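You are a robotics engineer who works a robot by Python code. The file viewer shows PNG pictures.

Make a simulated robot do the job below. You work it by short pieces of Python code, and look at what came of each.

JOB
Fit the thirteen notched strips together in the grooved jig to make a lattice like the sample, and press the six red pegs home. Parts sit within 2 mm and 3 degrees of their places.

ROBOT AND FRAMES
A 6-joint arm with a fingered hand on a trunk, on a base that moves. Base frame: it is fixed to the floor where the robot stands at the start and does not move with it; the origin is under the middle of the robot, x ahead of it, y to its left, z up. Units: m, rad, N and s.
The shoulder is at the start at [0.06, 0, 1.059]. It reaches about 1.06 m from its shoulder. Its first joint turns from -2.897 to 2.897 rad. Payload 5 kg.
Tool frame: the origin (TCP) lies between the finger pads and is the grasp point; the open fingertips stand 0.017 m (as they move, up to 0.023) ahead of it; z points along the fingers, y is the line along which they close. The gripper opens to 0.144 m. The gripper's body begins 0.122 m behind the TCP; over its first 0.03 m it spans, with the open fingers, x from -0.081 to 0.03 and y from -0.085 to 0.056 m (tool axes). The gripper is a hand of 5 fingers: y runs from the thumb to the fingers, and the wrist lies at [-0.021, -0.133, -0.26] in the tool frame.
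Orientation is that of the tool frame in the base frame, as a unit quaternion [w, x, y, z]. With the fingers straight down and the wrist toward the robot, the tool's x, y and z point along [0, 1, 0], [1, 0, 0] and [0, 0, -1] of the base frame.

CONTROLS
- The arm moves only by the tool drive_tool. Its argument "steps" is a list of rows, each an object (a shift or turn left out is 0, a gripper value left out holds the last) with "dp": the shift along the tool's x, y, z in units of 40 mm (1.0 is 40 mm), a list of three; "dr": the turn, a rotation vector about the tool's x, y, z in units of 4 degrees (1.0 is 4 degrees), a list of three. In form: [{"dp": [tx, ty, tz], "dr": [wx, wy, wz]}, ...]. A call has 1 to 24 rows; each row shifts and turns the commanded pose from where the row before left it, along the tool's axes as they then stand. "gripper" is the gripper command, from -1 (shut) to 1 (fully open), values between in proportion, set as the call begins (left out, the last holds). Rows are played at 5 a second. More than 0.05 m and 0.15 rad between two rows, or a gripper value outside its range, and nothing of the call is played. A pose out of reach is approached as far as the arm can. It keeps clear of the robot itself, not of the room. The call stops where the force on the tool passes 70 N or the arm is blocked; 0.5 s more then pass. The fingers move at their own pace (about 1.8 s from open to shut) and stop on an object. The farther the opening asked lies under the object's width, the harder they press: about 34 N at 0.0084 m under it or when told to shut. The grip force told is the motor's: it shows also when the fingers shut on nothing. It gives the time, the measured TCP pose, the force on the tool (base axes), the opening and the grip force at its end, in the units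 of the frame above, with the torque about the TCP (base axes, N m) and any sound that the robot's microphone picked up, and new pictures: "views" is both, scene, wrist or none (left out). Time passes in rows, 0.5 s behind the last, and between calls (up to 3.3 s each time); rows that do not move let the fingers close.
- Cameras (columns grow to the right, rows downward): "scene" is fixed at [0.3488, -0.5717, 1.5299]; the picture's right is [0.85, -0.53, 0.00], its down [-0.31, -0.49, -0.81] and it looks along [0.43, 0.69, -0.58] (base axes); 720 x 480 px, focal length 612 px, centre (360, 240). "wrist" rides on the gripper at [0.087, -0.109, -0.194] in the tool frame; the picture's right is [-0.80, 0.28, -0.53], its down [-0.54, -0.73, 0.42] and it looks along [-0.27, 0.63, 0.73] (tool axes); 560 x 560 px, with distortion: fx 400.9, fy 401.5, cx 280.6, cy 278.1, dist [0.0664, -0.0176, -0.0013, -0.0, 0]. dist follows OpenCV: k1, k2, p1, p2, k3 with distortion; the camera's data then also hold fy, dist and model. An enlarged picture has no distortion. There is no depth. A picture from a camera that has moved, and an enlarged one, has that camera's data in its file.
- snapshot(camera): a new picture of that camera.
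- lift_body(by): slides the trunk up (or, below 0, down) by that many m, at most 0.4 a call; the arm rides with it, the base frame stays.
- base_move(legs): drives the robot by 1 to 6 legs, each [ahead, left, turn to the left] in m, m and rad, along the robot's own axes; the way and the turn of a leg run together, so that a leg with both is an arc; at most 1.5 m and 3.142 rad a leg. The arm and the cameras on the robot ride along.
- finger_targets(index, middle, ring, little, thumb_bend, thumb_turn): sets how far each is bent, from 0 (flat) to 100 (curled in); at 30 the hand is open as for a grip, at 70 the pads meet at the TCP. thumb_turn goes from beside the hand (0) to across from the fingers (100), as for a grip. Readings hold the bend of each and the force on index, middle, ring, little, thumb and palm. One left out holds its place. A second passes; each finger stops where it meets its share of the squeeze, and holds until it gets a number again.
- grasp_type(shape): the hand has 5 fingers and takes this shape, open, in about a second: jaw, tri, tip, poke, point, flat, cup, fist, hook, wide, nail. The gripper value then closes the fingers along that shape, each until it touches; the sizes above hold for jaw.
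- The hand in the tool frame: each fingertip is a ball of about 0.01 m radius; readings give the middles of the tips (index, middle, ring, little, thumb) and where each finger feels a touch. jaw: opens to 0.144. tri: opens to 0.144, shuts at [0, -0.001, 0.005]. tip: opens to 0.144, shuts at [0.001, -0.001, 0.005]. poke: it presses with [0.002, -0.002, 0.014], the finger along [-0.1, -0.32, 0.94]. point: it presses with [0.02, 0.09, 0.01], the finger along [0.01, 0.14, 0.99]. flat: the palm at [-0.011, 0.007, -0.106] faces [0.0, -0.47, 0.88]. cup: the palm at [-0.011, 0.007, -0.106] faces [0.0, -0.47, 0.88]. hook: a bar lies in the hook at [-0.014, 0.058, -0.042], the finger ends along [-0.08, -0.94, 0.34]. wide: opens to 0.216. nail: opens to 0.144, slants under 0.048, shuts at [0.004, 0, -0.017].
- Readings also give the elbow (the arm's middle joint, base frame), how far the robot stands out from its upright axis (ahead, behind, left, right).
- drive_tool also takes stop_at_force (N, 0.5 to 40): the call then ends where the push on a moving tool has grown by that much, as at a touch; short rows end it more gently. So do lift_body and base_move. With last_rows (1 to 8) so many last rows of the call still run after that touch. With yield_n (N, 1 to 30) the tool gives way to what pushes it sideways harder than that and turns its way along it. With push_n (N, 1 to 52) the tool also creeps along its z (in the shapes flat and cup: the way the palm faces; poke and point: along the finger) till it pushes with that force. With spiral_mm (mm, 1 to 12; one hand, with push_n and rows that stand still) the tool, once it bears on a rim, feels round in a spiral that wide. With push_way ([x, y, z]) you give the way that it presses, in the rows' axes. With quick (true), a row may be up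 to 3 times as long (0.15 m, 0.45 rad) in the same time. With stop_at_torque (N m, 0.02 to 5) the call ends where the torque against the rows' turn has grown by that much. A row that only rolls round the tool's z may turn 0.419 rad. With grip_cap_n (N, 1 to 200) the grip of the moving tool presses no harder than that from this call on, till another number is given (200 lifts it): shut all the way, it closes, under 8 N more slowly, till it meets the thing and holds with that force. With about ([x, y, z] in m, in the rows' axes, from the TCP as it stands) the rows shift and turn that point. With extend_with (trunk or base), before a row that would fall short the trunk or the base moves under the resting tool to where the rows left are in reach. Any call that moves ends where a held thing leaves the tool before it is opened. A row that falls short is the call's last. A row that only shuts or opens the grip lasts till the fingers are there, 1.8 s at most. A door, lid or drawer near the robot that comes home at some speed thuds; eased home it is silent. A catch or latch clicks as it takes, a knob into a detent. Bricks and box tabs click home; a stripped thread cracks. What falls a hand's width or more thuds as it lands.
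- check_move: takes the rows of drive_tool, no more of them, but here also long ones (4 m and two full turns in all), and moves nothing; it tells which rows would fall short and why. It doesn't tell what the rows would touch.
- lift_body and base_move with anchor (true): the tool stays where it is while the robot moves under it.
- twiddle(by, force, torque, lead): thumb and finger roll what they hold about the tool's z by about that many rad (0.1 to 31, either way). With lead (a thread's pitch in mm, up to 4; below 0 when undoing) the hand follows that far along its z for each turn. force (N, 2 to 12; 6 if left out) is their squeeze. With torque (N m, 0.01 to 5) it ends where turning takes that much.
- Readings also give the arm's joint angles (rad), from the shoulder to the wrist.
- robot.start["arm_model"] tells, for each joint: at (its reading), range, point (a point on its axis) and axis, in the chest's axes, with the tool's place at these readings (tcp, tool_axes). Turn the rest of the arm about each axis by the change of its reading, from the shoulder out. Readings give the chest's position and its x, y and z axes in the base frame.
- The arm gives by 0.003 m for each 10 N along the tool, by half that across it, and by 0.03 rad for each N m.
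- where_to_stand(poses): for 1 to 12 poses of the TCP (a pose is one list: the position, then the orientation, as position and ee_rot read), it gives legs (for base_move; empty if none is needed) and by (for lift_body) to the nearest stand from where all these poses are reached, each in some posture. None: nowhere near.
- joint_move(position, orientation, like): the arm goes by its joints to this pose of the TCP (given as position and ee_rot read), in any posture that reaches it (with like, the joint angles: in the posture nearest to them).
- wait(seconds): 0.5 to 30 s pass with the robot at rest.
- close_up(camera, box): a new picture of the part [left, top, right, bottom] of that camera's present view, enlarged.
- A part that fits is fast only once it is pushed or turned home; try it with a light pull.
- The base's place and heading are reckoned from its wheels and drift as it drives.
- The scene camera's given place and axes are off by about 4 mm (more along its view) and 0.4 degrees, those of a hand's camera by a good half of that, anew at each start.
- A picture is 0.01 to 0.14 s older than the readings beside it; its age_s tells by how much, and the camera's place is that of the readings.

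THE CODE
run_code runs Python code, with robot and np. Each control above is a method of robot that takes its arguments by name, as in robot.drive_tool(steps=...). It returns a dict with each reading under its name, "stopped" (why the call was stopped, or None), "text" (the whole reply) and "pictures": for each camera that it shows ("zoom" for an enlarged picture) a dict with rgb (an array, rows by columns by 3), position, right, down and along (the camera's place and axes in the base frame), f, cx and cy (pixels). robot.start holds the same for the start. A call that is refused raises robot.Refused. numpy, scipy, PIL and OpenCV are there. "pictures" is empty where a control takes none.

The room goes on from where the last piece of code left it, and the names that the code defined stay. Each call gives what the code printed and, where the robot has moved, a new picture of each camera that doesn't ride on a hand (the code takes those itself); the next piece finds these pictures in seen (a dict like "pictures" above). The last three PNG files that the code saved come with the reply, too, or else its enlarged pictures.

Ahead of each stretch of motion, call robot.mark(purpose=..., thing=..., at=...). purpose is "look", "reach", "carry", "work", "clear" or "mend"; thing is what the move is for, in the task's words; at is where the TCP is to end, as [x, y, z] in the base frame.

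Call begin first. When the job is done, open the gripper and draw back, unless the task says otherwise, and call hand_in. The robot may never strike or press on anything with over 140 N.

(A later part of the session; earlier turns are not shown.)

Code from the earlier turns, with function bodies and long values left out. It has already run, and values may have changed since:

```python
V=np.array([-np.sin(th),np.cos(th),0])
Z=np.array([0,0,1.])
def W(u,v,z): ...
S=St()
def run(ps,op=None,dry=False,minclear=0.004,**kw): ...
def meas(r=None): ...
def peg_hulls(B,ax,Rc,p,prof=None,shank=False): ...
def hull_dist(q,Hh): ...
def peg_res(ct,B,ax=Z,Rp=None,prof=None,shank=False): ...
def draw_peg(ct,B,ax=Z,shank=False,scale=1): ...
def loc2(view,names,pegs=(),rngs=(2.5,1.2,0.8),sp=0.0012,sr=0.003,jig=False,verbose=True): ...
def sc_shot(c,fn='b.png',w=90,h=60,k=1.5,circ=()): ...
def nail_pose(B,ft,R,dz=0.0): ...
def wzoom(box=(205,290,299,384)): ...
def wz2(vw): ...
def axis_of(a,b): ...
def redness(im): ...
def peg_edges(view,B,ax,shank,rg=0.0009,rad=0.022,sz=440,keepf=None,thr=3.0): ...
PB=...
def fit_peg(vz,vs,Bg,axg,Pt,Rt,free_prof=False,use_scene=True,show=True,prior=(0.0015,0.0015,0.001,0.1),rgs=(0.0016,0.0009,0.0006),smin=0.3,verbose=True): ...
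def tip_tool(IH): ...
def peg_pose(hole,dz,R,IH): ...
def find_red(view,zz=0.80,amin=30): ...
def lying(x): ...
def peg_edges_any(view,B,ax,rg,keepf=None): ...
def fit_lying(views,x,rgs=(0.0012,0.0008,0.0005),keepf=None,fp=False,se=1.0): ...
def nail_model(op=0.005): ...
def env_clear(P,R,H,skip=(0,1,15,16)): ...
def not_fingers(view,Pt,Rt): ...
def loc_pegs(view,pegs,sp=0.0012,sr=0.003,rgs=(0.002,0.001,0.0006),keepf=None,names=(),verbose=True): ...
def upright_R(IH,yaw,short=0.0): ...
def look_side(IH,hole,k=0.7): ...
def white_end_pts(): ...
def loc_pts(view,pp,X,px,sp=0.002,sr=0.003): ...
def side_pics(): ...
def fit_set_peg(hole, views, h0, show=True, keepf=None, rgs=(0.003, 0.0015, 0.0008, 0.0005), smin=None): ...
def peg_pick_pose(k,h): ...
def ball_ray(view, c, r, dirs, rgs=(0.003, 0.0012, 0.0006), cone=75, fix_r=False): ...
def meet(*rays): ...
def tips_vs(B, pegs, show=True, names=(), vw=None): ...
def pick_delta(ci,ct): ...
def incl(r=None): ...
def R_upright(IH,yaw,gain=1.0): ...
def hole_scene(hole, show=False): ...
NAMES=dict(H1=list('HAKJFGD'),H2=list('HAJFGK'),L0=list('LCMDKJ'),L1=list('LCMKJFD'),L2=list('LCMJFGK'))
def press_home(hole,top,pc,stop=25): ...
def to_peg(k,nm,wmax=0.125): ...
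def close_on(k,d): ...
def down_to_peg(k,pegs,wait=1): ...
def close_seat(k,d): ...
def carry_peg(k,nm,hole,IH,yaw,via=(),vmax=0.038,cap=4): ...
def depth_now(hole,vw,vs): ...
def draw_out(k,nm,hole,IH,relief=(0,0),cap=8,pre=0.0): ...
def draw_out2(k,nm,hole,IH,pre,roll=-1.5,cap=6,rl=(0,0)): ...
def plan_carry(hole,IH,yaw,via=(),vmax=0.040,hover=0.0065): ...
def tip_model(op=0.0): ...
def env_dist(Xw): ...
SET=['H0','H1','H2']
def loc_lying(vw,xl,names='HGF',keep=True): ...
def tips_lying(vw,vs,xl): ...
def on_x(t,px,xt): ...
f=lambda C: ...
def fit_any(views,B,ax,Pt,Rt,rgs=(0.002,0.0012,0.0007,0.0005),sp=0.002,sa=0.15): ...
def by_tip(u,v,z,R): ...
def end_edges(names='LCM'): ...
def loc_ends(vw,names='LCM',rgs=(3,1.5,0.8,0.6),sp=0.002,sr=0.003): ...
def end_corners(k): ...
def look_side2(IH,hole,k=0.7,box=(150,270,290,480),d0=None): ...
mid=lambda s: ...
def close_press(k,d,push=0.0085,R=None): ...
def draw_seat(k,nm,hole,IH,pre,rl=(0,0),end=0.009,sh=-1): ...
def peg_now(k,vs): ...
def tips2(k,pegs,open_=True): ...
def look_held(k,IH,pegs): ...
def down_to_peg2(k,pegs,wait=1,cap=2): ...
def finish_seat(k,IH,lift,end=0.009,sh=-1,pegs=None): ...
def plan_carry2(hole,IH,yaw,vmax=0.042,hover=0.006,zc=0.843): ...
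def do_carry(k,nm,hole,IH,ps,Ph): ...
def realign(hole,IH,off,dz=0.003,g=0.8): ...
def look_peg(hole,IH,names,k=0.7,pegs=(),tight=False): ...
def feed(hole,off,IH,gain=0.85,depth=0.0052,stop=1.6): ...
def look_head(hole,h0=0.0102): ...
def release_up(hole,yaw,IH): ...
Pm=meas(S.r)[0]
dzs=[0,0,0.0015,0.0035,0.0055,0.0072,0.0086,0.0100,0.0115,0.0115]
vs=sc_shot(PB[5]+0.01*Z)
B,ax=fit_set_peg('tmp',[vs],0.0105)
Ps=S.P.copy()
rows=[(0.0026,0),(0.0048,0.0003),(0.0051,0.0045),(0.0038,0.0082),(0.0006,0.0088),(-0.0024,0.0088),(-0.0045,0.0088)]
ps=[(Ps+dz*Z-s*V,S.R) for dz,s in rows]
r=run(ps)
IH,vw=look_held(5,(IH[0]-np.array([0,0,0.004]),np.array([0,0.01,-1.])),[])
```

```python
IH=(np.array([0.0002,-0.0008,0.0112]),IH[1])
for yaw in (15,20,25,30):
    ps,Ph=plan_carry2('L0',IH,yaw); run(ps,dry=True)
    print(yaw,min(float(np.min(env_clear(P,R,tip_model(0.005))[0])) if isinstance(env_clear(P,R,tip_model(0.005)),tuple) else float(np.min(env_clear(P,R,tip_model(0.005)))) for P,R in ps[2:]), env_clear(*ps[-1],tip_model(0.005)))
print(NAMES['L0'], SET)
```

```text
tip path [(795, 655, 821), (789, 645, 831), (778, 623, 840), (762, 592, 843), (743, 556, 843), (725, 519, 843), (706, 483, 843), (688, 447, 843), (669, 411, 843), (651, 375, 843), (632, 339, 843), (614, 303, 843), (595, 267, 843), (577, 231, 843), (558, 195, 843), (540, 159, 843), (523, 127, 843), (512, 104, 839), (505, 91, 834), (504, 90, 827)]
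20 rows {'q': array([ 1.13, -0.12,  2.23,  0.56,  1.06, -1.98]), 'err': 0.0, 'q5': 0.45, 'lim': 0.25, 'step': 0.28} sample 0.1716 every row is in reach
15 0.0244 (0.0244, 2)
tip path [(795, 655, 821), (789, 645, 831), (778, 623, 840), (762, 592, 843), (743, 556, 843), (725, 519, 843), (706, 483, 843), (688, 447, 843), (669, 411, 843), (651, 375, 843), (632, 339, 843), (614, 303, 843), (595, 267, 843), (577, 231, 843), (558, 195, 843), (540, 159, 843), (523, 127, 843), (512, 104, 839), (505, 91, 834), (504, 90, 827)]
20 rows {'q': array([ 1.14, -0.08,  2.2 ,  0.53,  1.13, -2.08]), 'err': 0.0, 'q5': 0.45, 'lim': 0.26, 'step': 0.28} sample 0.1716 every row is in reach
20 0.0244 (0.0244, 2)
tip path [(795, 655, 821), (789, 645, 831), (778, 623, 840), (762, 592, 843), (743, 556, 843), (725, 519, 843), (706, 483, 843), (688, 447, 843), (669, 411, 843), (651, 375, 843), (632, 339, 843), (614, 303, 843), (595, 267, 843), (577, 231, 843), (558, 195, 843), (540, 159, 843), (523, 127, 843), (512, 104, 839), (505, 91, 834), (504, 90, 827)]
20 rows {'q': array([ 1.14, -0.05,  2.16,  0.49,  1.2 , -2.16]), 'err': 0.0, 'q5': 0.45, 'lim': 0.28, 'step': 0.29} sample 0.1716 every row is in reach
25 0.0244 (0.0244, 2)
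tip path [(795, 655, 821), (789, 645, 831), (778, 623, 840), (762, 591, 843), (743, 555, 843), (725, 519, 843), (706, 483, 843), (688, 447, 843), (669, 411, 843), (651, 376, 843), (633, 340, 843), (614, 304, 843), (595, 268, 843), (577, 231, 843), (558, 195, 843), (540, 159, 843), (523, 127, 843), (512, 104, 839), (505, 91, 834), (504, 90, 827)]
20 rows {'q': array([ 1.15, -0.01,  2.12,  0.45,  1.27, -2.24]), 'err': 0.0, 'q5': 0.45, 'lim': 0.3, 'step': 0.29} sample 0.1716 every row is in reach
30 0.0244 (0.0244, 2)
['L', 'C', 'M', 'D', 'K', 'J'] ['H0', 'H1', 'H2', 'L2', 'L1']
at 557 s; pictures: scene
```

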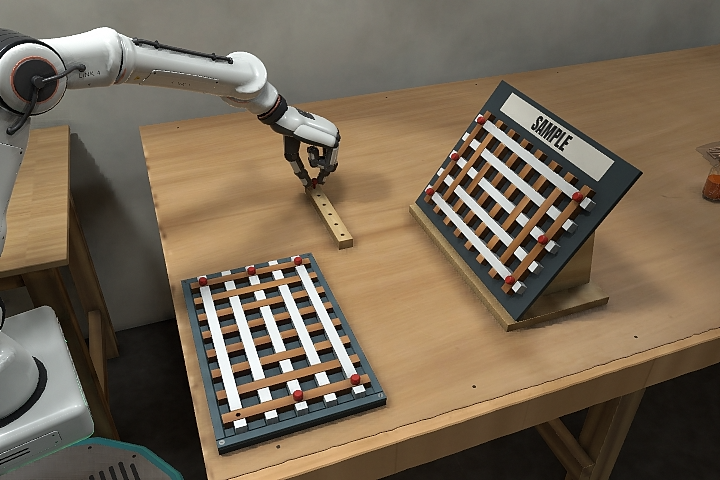

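```python
yaw=30
ps,Ph=plan_carry2('L0',IH,yaw)
IH,off,vw,vs=do_carry(5,'sixth','L0',IH,ps,Ph)
```

```text
tip path [(795, 655, 821), (789, 645, 831), (778, 623, 840), (762, 591, 843), (743, 555, 843), (725, 519, 843), (706, 483, 843), (688, 447, 843), (669, 411, 843), (651, 376, 843), (633, 340, 843), (614, 304, 843), (595, 268, 843), (577, 231, 843), (558, 195, 843), (540, 159, 843), (523, 127, 843), (512, 104, 839), (505, 91, 834), (504, 90, 827)]
21 rows {'q': array([ 1.15, -0.01,  2.12,  0.45,  1.27, -2.24]), 'err': 0.0, 'q5': 0.45, 'lim': 0.3, 'step': 0.29} sample 0.1716 every row is in reach
t 562.2 uvz [0.5035 0.0887 0.8538] err mm [-0.9 -1.7  1.5] rot err deg [-0.13 -0.05 -0.18] F [0.5 0.8 0.1] T [0.   0.03 0.02] open 0.009 grip 5.1 stop None []
[[0.0021, 0.0061, 0.0047], None, None, None, [0.0008, -0.0091, 0.0032]] [3.9, 0.1, 0.0, 0.1, 4.0, 0.0] [(-13.0, 0.0, 7.7), (-10.0, -6.0, 6.3)]
loc {'L': 15, 'C': 35, 'M': 54, 'D': 55, 'K': 52, 'J': 40, 'jig': 21} [] med 0.05 d [-1.25 -3.88  0.43] [-0.04 -0.11  0.09]
vision-cmd mm [-0.39 -3.93  0.56] deg [-0.15 -0.08  0.06]
peg base in tool [ 0.96 -1.81 10.17] tip in tool [ 1.09 -3.17 24.1 ] lean uv deg [1.7 2.7] n 37 97 med 0.04
tip off hole mm [-2.11 -4.46  7.54]
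at 562 s; pictures: scene, b.png, a.png
```

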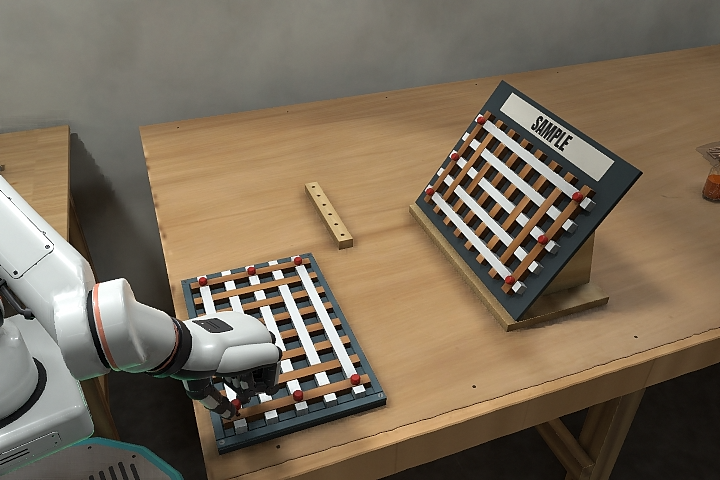

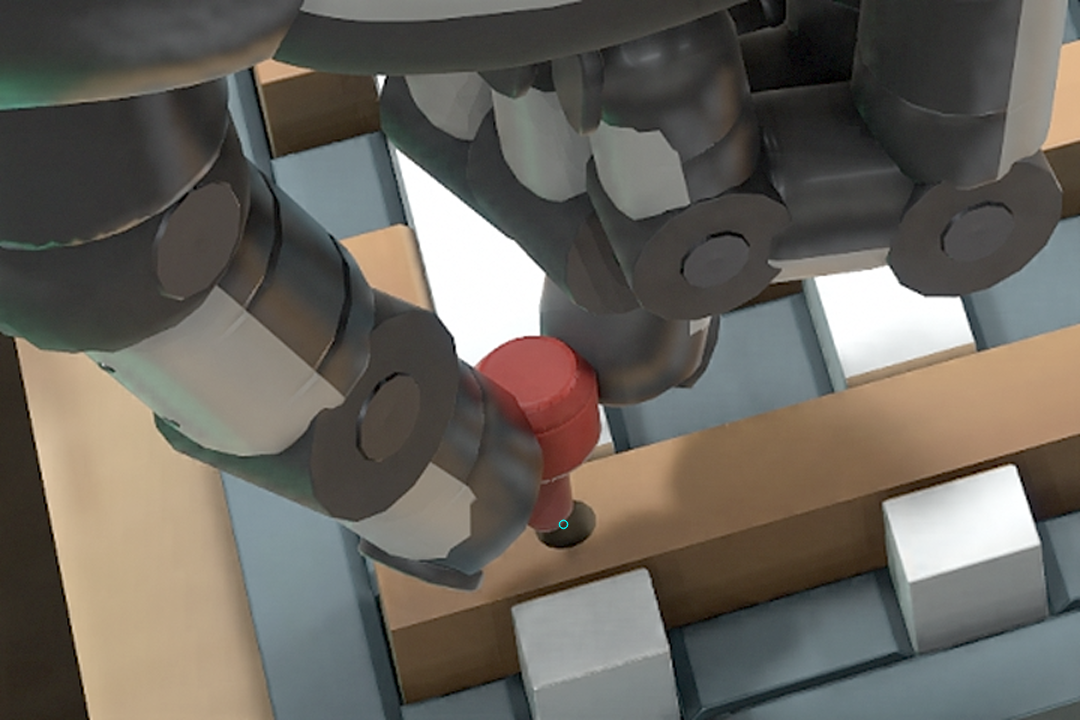

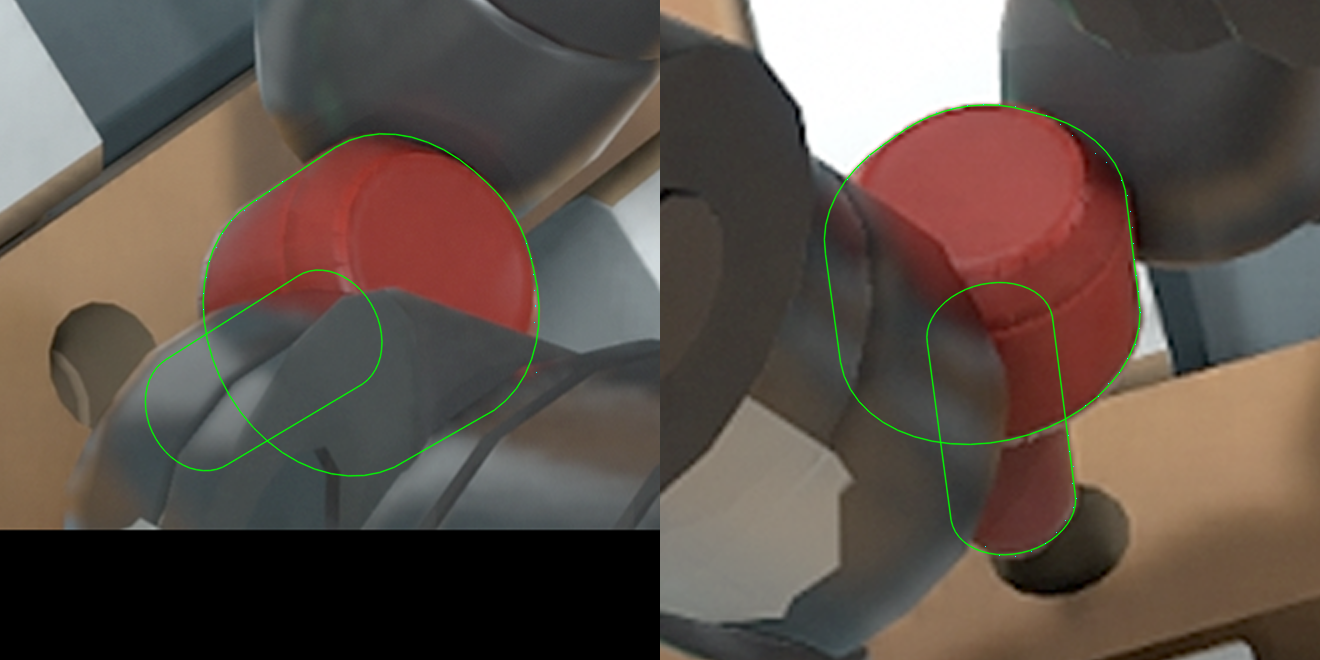

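```python
IH,off,vw,vs=realign('L0',IH,off,dz=0.003)
```

```text
4 rows {'q': array([ 1.16,  0.01,  2.12,  0.49,  1.29, -2.29]), 'err': 0.0, 'q5': 1.27, 'lim': 0.44, 'step': 0.02} sample 0.416 every row is in reach
t 563.0 uvz [0.5058 0.0927 0.8489] err mm [0.1 1.4 0.7] rot err deg [ 0.23  0.05 -0.21] F [ 0.5 -1.   0.2] T [-0.    0.02  0.03] open 0.009 grip 5.1 stop None []
[[0.002, 0.0055, 0.0049], None, None, None, [0.0005, -0.0087, 0.0045]] [4.0, 0.0, 0.0, 0.0, 4.0, 0.1] [(-11.0, -1.0, 8.3), (2.0, -8.0, 6.7)]
loc {'L': 10, 'C': 33, 'M': 54, 'D': 55, 'K': 46, 'J': 40, 'jig': 30} [] med 0.05 d [-0.08 -5.14  0.39] [ 0.03 -0.04  0.11]
vision-cmd mm [-0.69 -0.42 -0.46] deg [0.25 0.1  0.01]
peg base in tool [ 1.03 -1.87 10.17] tip in tool [ 1.33 -3.27 24.1 ] lean uv deg [ 0.9 -0.2] n 36 83 med 0.06
tip off hole mm [-0.83  1.04  2.37]
at 563 s; pictures: scene, b.png, a.png
```

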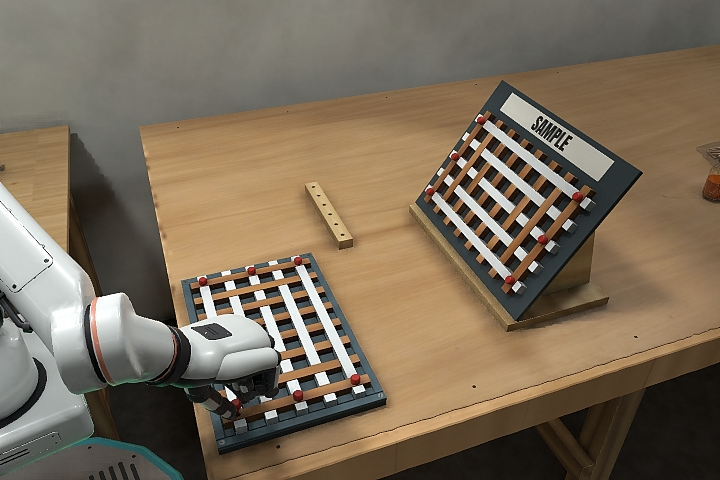

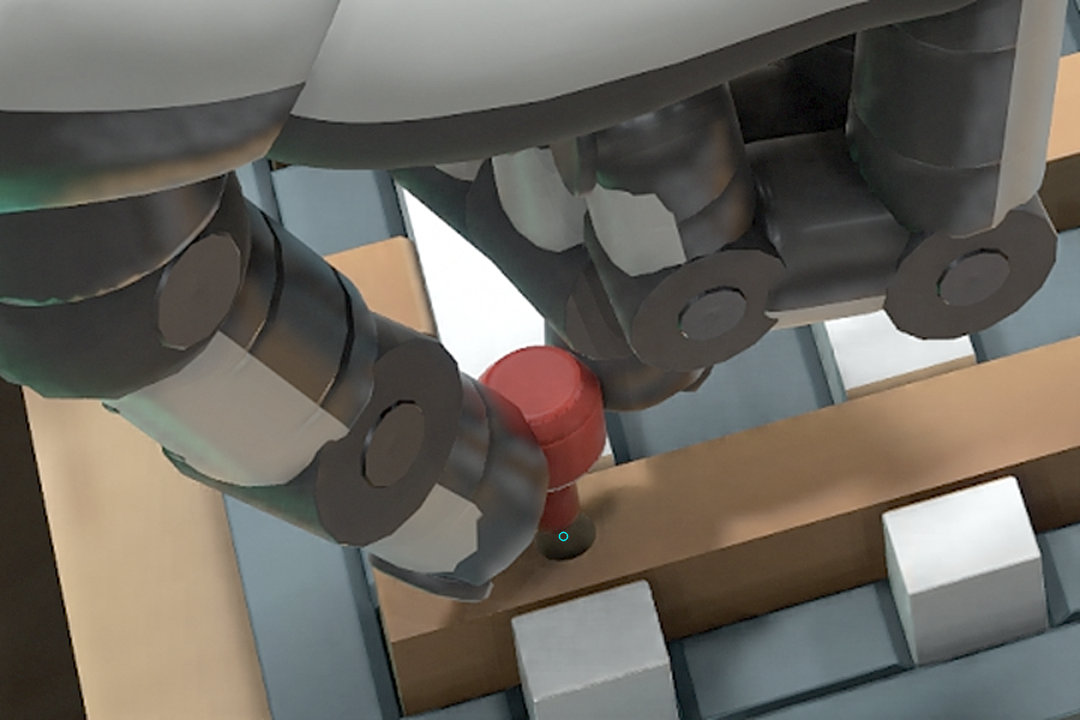

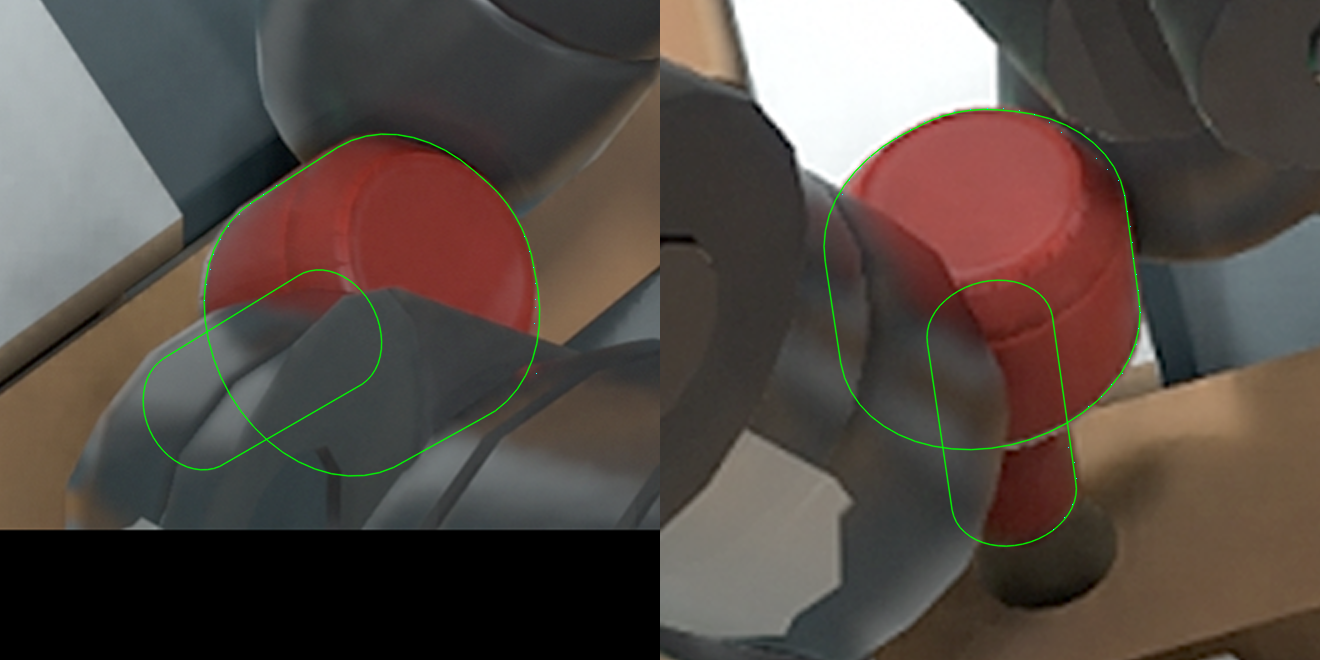

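```python
IH,off,vw,vs=feed('L0',off+np.array([-0.0004,0,0]),IH)
```

```text
7 rows {'q': array([ 1.16,  0.03,  2.13,  0.5 ,  1.28, -2.3 ]), 'err': 0.0, 'q5': 1.28, 'lim': 0.44, 'step': 0.01} sample 0.4141 every row is in reach
t 564.6 uvz [0.5068 0.0926 0.8472] err mm [ 1.3  2.  -0.3] rot err deg [-0.02  0.04 -0.21] F [ 0.4  0.2 -0.5] T [ 0.01 -0.02  0.  ] open 0.0091 grip 4.8 stop stopped in row 5: the force on the tool changed by as much as was asked; the commanded pose now lies on the row's line, as far along as the tool got []
[[0.0018, 0.0059, 0.0049], None, None, None, [0.0012, -0.0087, 0.0038]] [4.0, 0.0, 0.1, 0.0, 4.2, 0.1]
loc {'L': 10, 'C': 33, 'M': 53, 'D': 55, 'K': 46, 'J': 40, 'jig': 31} [] med 0.05 d [-1.16 -3.65  0.77] [-0.   -0.07  0.08]
vision-cmd mm [ 1.42 -0.3  -2.28] deg [-0.07  0.01  0.  ]
peg base in tool [ 1.   -1.88 10.15] tip in tool [ 1.13 -3.57 24.05] lean uv deg [1.6 1.1] n 37 77 med 0.03
tip off hole mm [ 1.04  0.24 -0.2 ]
at 565 s; pictures: scene, b.png, a.png
```

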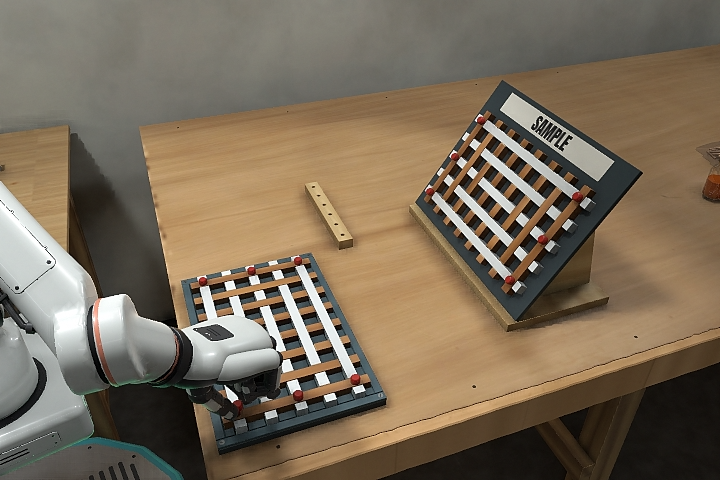

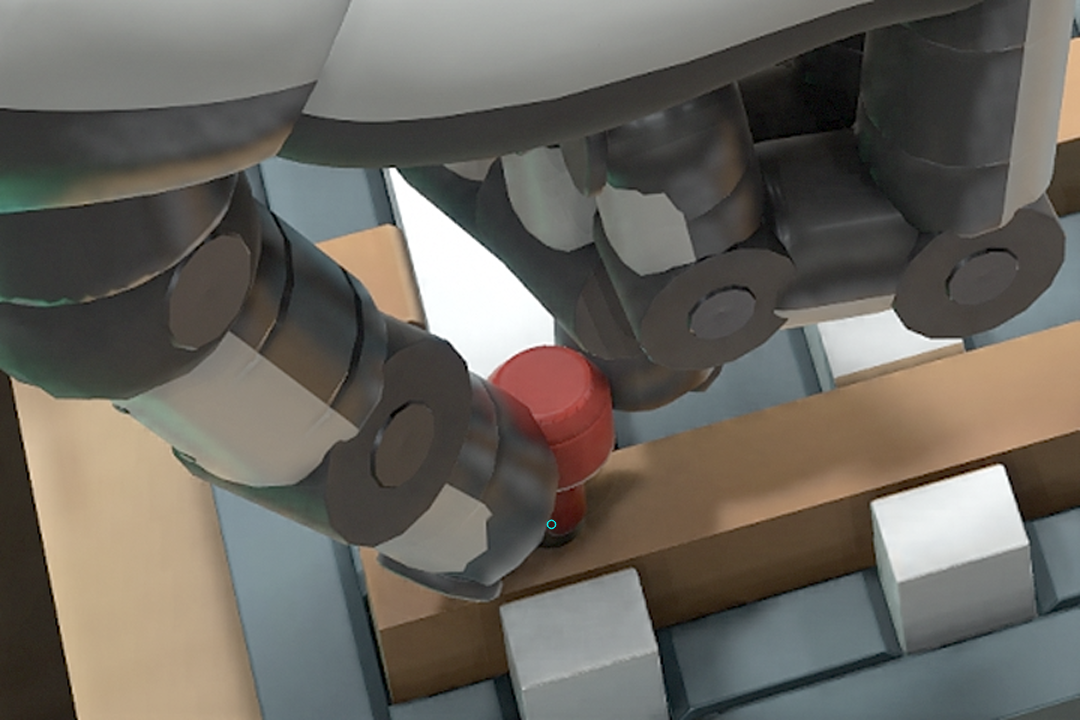

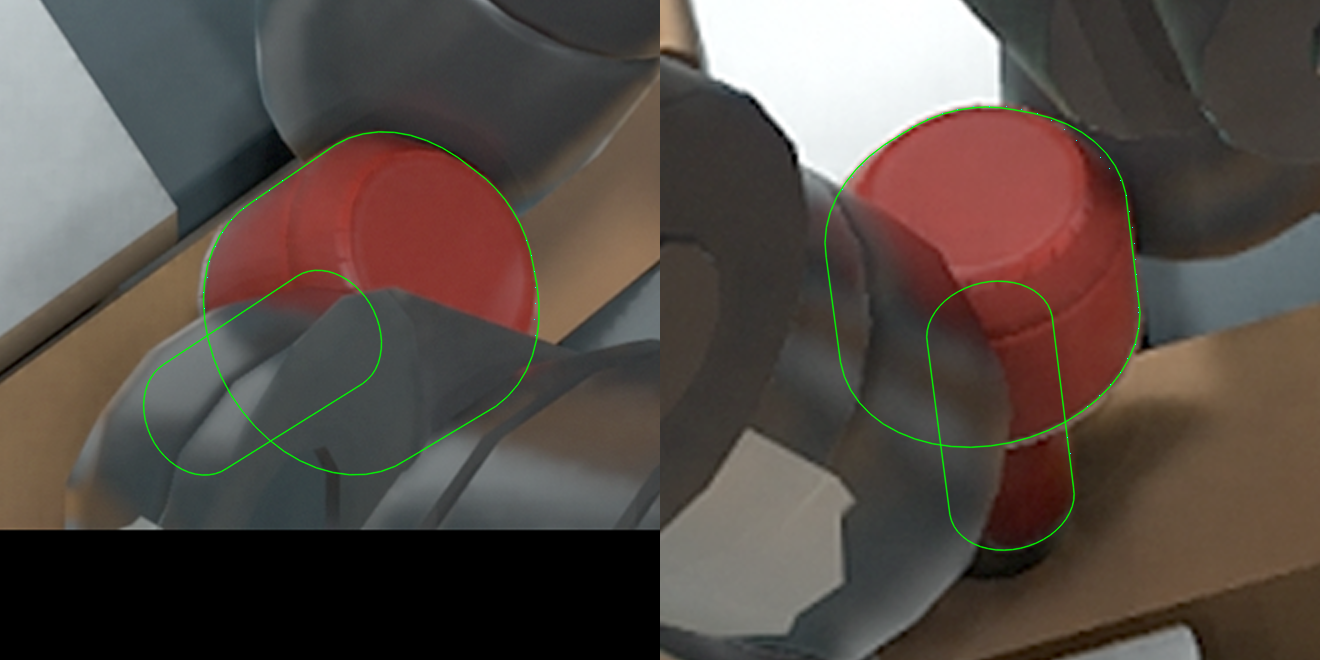

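```python
IH,off,vw,vs=feed('L0',off+np.array([-0.0003,0.0001,0]),IH,gain=0.8,depth=0.0055,stop=2.0)
```

```text
5 rows {'q': array([ 1.16,  0.02,  2.13,  0.5 ,  1.28, -2.3 ]), 'err': 0.0, 'q5': 1.28, 'lim': 0.44, 'step': 0.01} sample 0.4148 every row is in reach
t 565.7 uvz [0.5073 0.0932 0.8446] err mm [ 1.3  2.7 -1. ] rot err deg [ 0.02  0.04 -0.22] F [ 0.2 -0.3  0.1] T [-0.04 -0.04 -0.03] open 0.0093 grip 4.9 stop stopped in row 3: the force on the tool changed by as much as was asked; the commanded pose now lies on the row's line, as far along as the tool got []
[[0.0015, 0.0074, 0.0052], None, None, None, [0.0009, -0.0077, 0.0053]] [3.2, 0.0, 0.1, 0.1, 3.4, 0.0]
loc {'L': 10, 'C': 31, 'M': 53, 'D': 55, 'K': 46, 'J': 40, 'jig': 30} [] med 0.07 d [-1.49 -3.43  0.43] [ 0.09 -0.2  -0.  ]
vision-cmd mm [ 0.24  0.09 -1.09] deg [-0.01 -0.05 -0.03]
peg base in tool [ 0.76 -1.02 10.2 ] tip in tool [ 0.18 -3.46 23.98] lean uv deg [2.8 5.2] n 27 77 med 0.06
tip off hole mm [ 0.88 -0.41 -0.81]
at 566 s; pictures: scene, b.png, a.png
```

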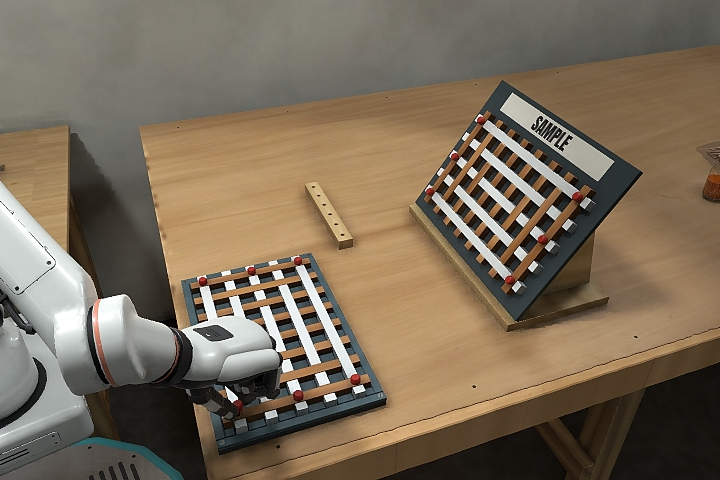

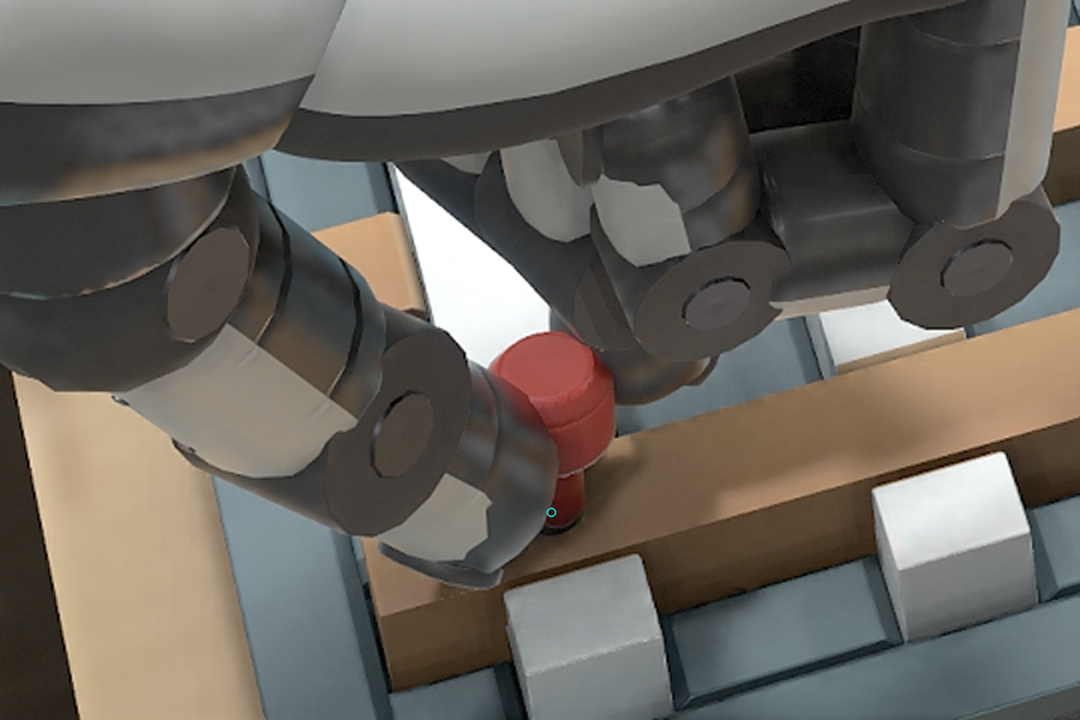

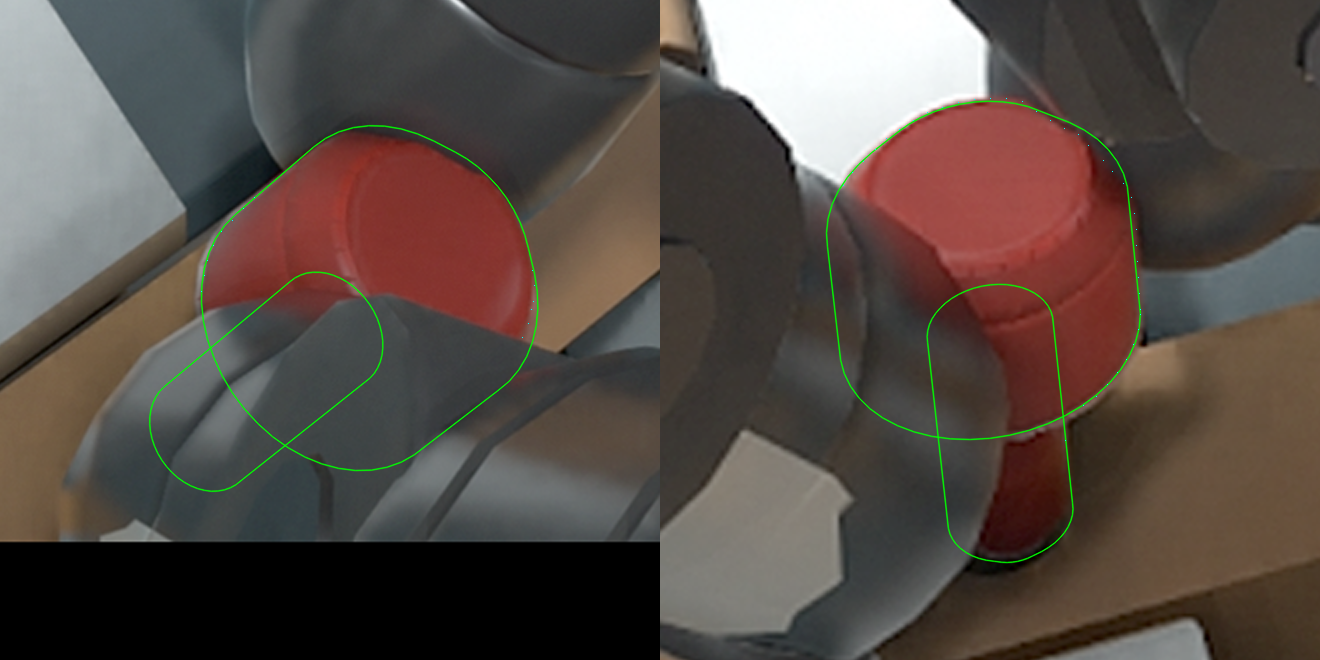

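```python
Ps=S.P.copy(); d=W(-0.0012,-0.0011,0)
ps=[(Ps+d*f-dz*Z,S.R) for f,dz in ((0.6,0.0003),(1,0.0012),(1,0.0023),(1,0.0034))]
robot.mark(purpose='work',thing='the red peg into its hole',at=[float(c) for c in ps[-1][0]])
r=run(ps); print(r.get('touch'),r['finger forces'])
IH,off,vw,vs=look_peg('L0',IH,NAMES['L0'],k=0.5)
```

```text
4 rows {'q': array([ 1.17,  0.02,  2.13,  0.49,  1.28, -2.3 ]), 'err': 0.0, 'q5': 1.28, 'lim': 0.43, 'step': 0.01} sample 0.4158 every row is in reach
t 566.9 uvz [0.5055 0.0922 0.8409] err mm [ 0.6  2.8 -0.7] rot err deg [-0.02 -0.04 -0.2 ] F [0.9 0.8 2.4] T [-0.03  0.    0.01] open 0.0093 grip 5.6 stop None []
[[0.0017, 0.0065, 0.0048], None, None, None, [0.0013, -0.0073, 0.0041]] [3.7, 0.0, 0.0, 0.0, 3.7, 0.0]
loc {'L': 9, 'C': 31, 'M': 53, 'D': 52, 'K': 46, 'J': 40, 'jig': 28} [] med 0.05 d [-1.66 -2.7  -0.86] [-0.03 -0.07  0.05]
vision-cmd mm [ 0.29  0.17 -0.42] deg [-0.02 -0.06  0.01]
peg base in tool [ 0.92 -0.86  9.26] tip in tool [ 0.11 -3.4  23.  ] lean uv deg [2.7 6.3] n 27 68 med 0.08
tip off hole mm [-0.14 -1.45 -3.11]
at 567 s; pictures: scene, b.png, a.png
```

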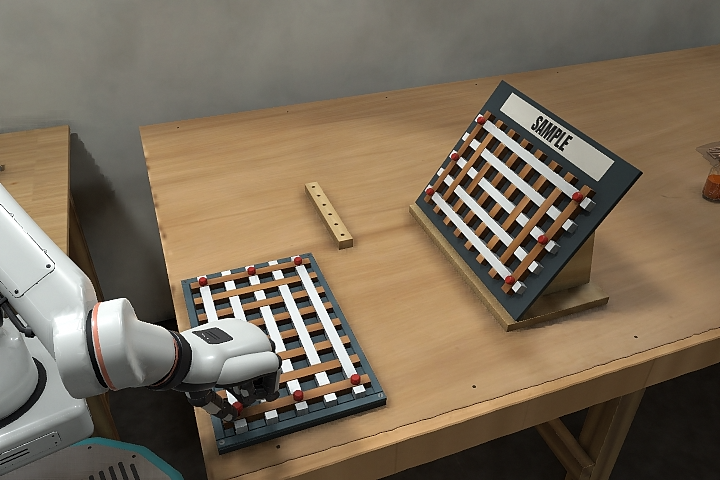

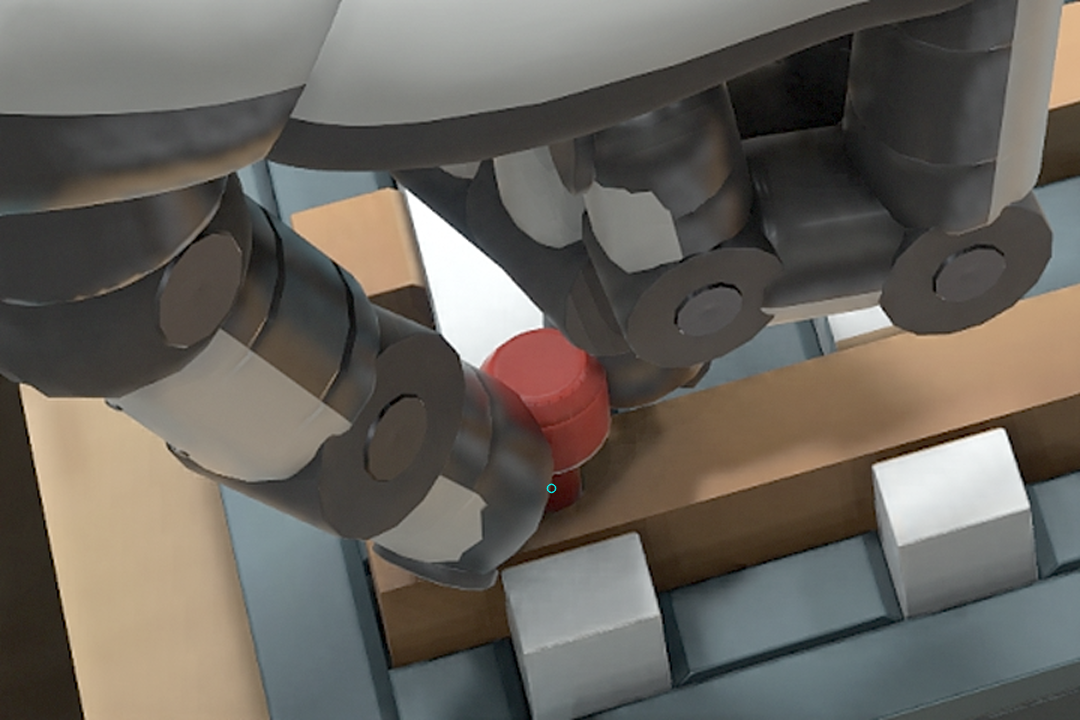

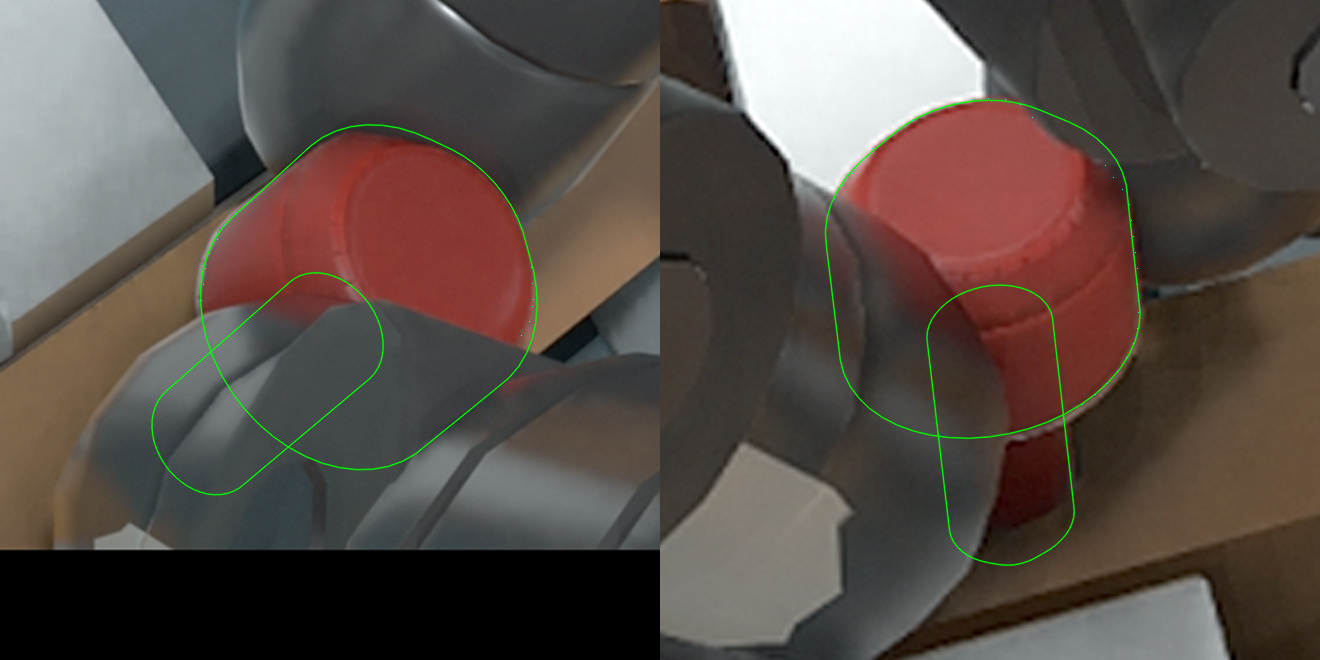

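```python
top,pc=release_up('L0',yaw,IH)
```

```text
6 rows {'q': array([ 1.12, -0.01,  2.07,  0.37,  1.31, -2.16]), 'err': 0.0, 'q5': 1.28, 'lim': 0.43, 'step': 0.07} sample 0.4156 every row is in reach
t 569.3 uvz [0.5055 0.0922 0.8655] err mm [0.9 2.8 0.9] rot err deg [-0.18  0.03 -0.18] F [ 0.4 -0.  -0.3] T [0.02 0.02 0.01] open 0.0211 grip 0.1 stop None []
None
loc {'L': 20, 'C': 34, 'M': 54, 'D': 55, 'K': 54, 'J': 40, 'jig': 26} [] med 0.05 d [-0.96 -4.07 -0.84] [ 0.1  -0.21  0.1 ]
vision-cmd mm [-0.34 -0.26  0.17] deg [-0.11 -0.03 -0.02]
L0 head above lattice mm 10.90 lean [2.8 1.3] shift [ 0.2  -0.29] [97, 122]
pinch over top mm [-1.6 -0.4 16.3]
at 569 s; pictures: scene, b.png, a.png
```

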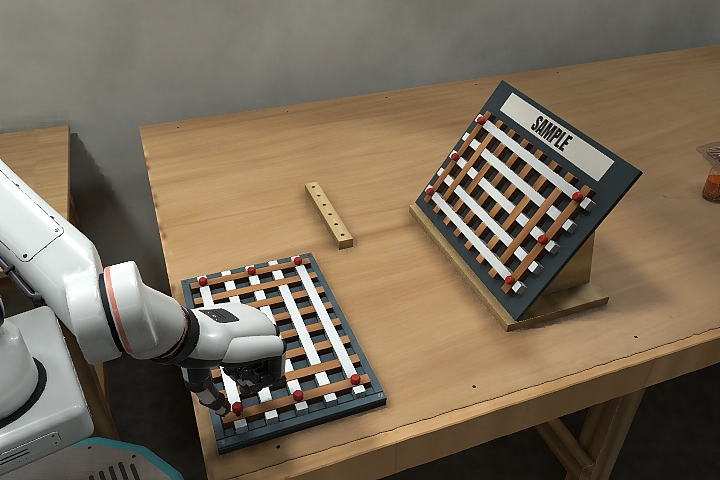

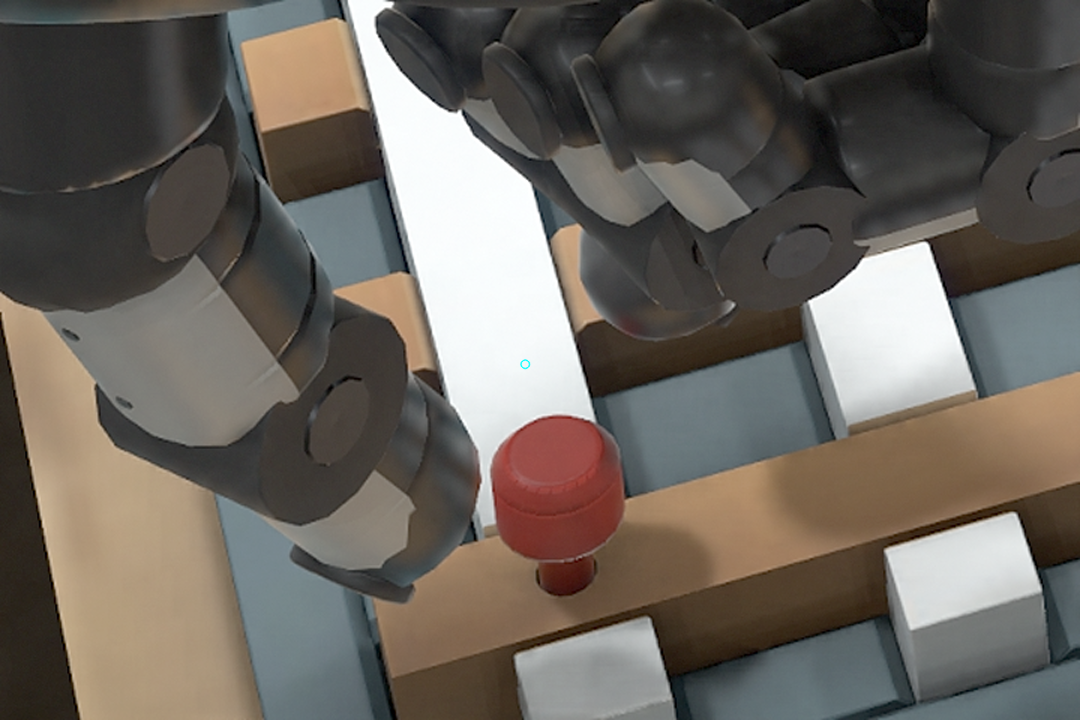

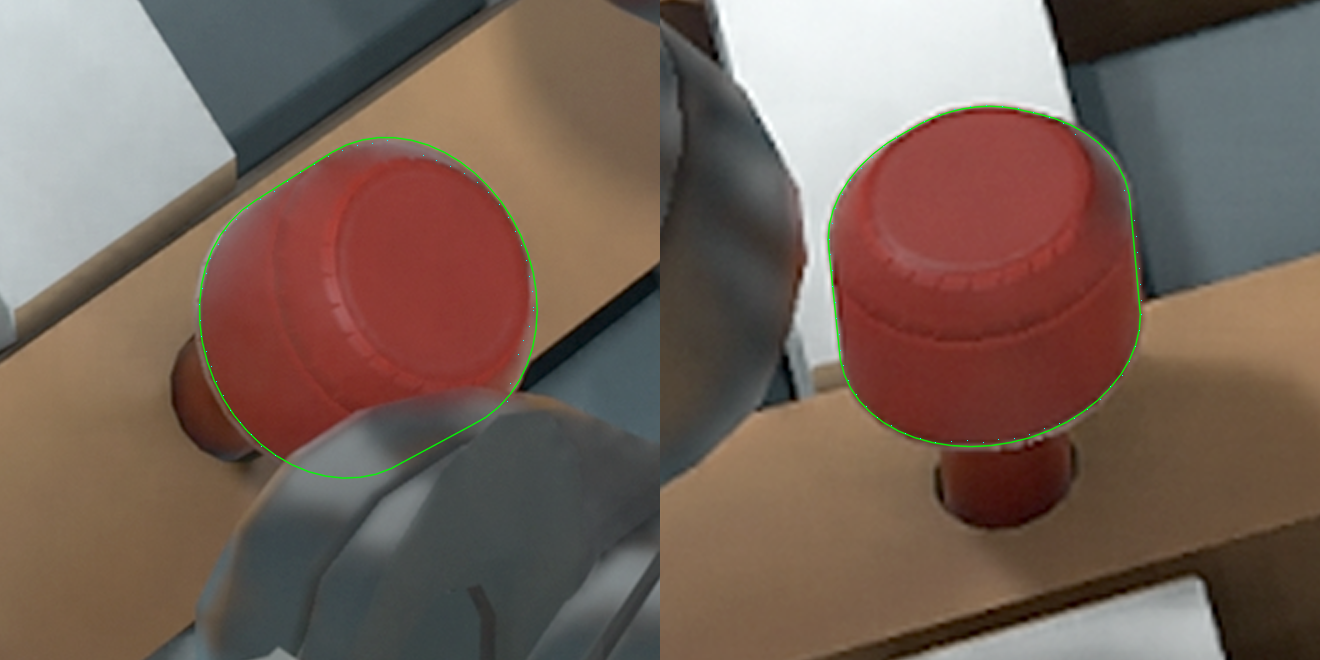

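```python
B,ax=press_home('L0',top,pc)
```

```text
20 rows {'q': array([ 1.12,  0.03,  2.11,  0.43,  1.24, -2.19]), 'err': 0.0, 'q5': 1.24, 'lim': 0.46, 'step': 0.01} sample 0.4111 every row is in reach
t 574.3 uvz [0.5061 0.0932 0.8459] err mm [ 1.4  3.7 11.1] rot err deg [-0.04 -0.1  -0.25] F [-3.6  1.8 24. ] T [-0.02  0.08  0.  ] open 0.0 grip 13.6 stop None ['heard: snap']
None [0.1, 0.0, 0.0, 0.0, 0.0, 0.0] [0.0025, 0.0062, 0.0053] [0.0009, -0.0092, 0.0042] down mm 29.9 of 29.9
L0 head above lattice mm 0.17 lean [ 0.4 -0.5] shift [ 0.44 -0.05] [54]
at 574 s; pictures: scene, b.png, a.png
```

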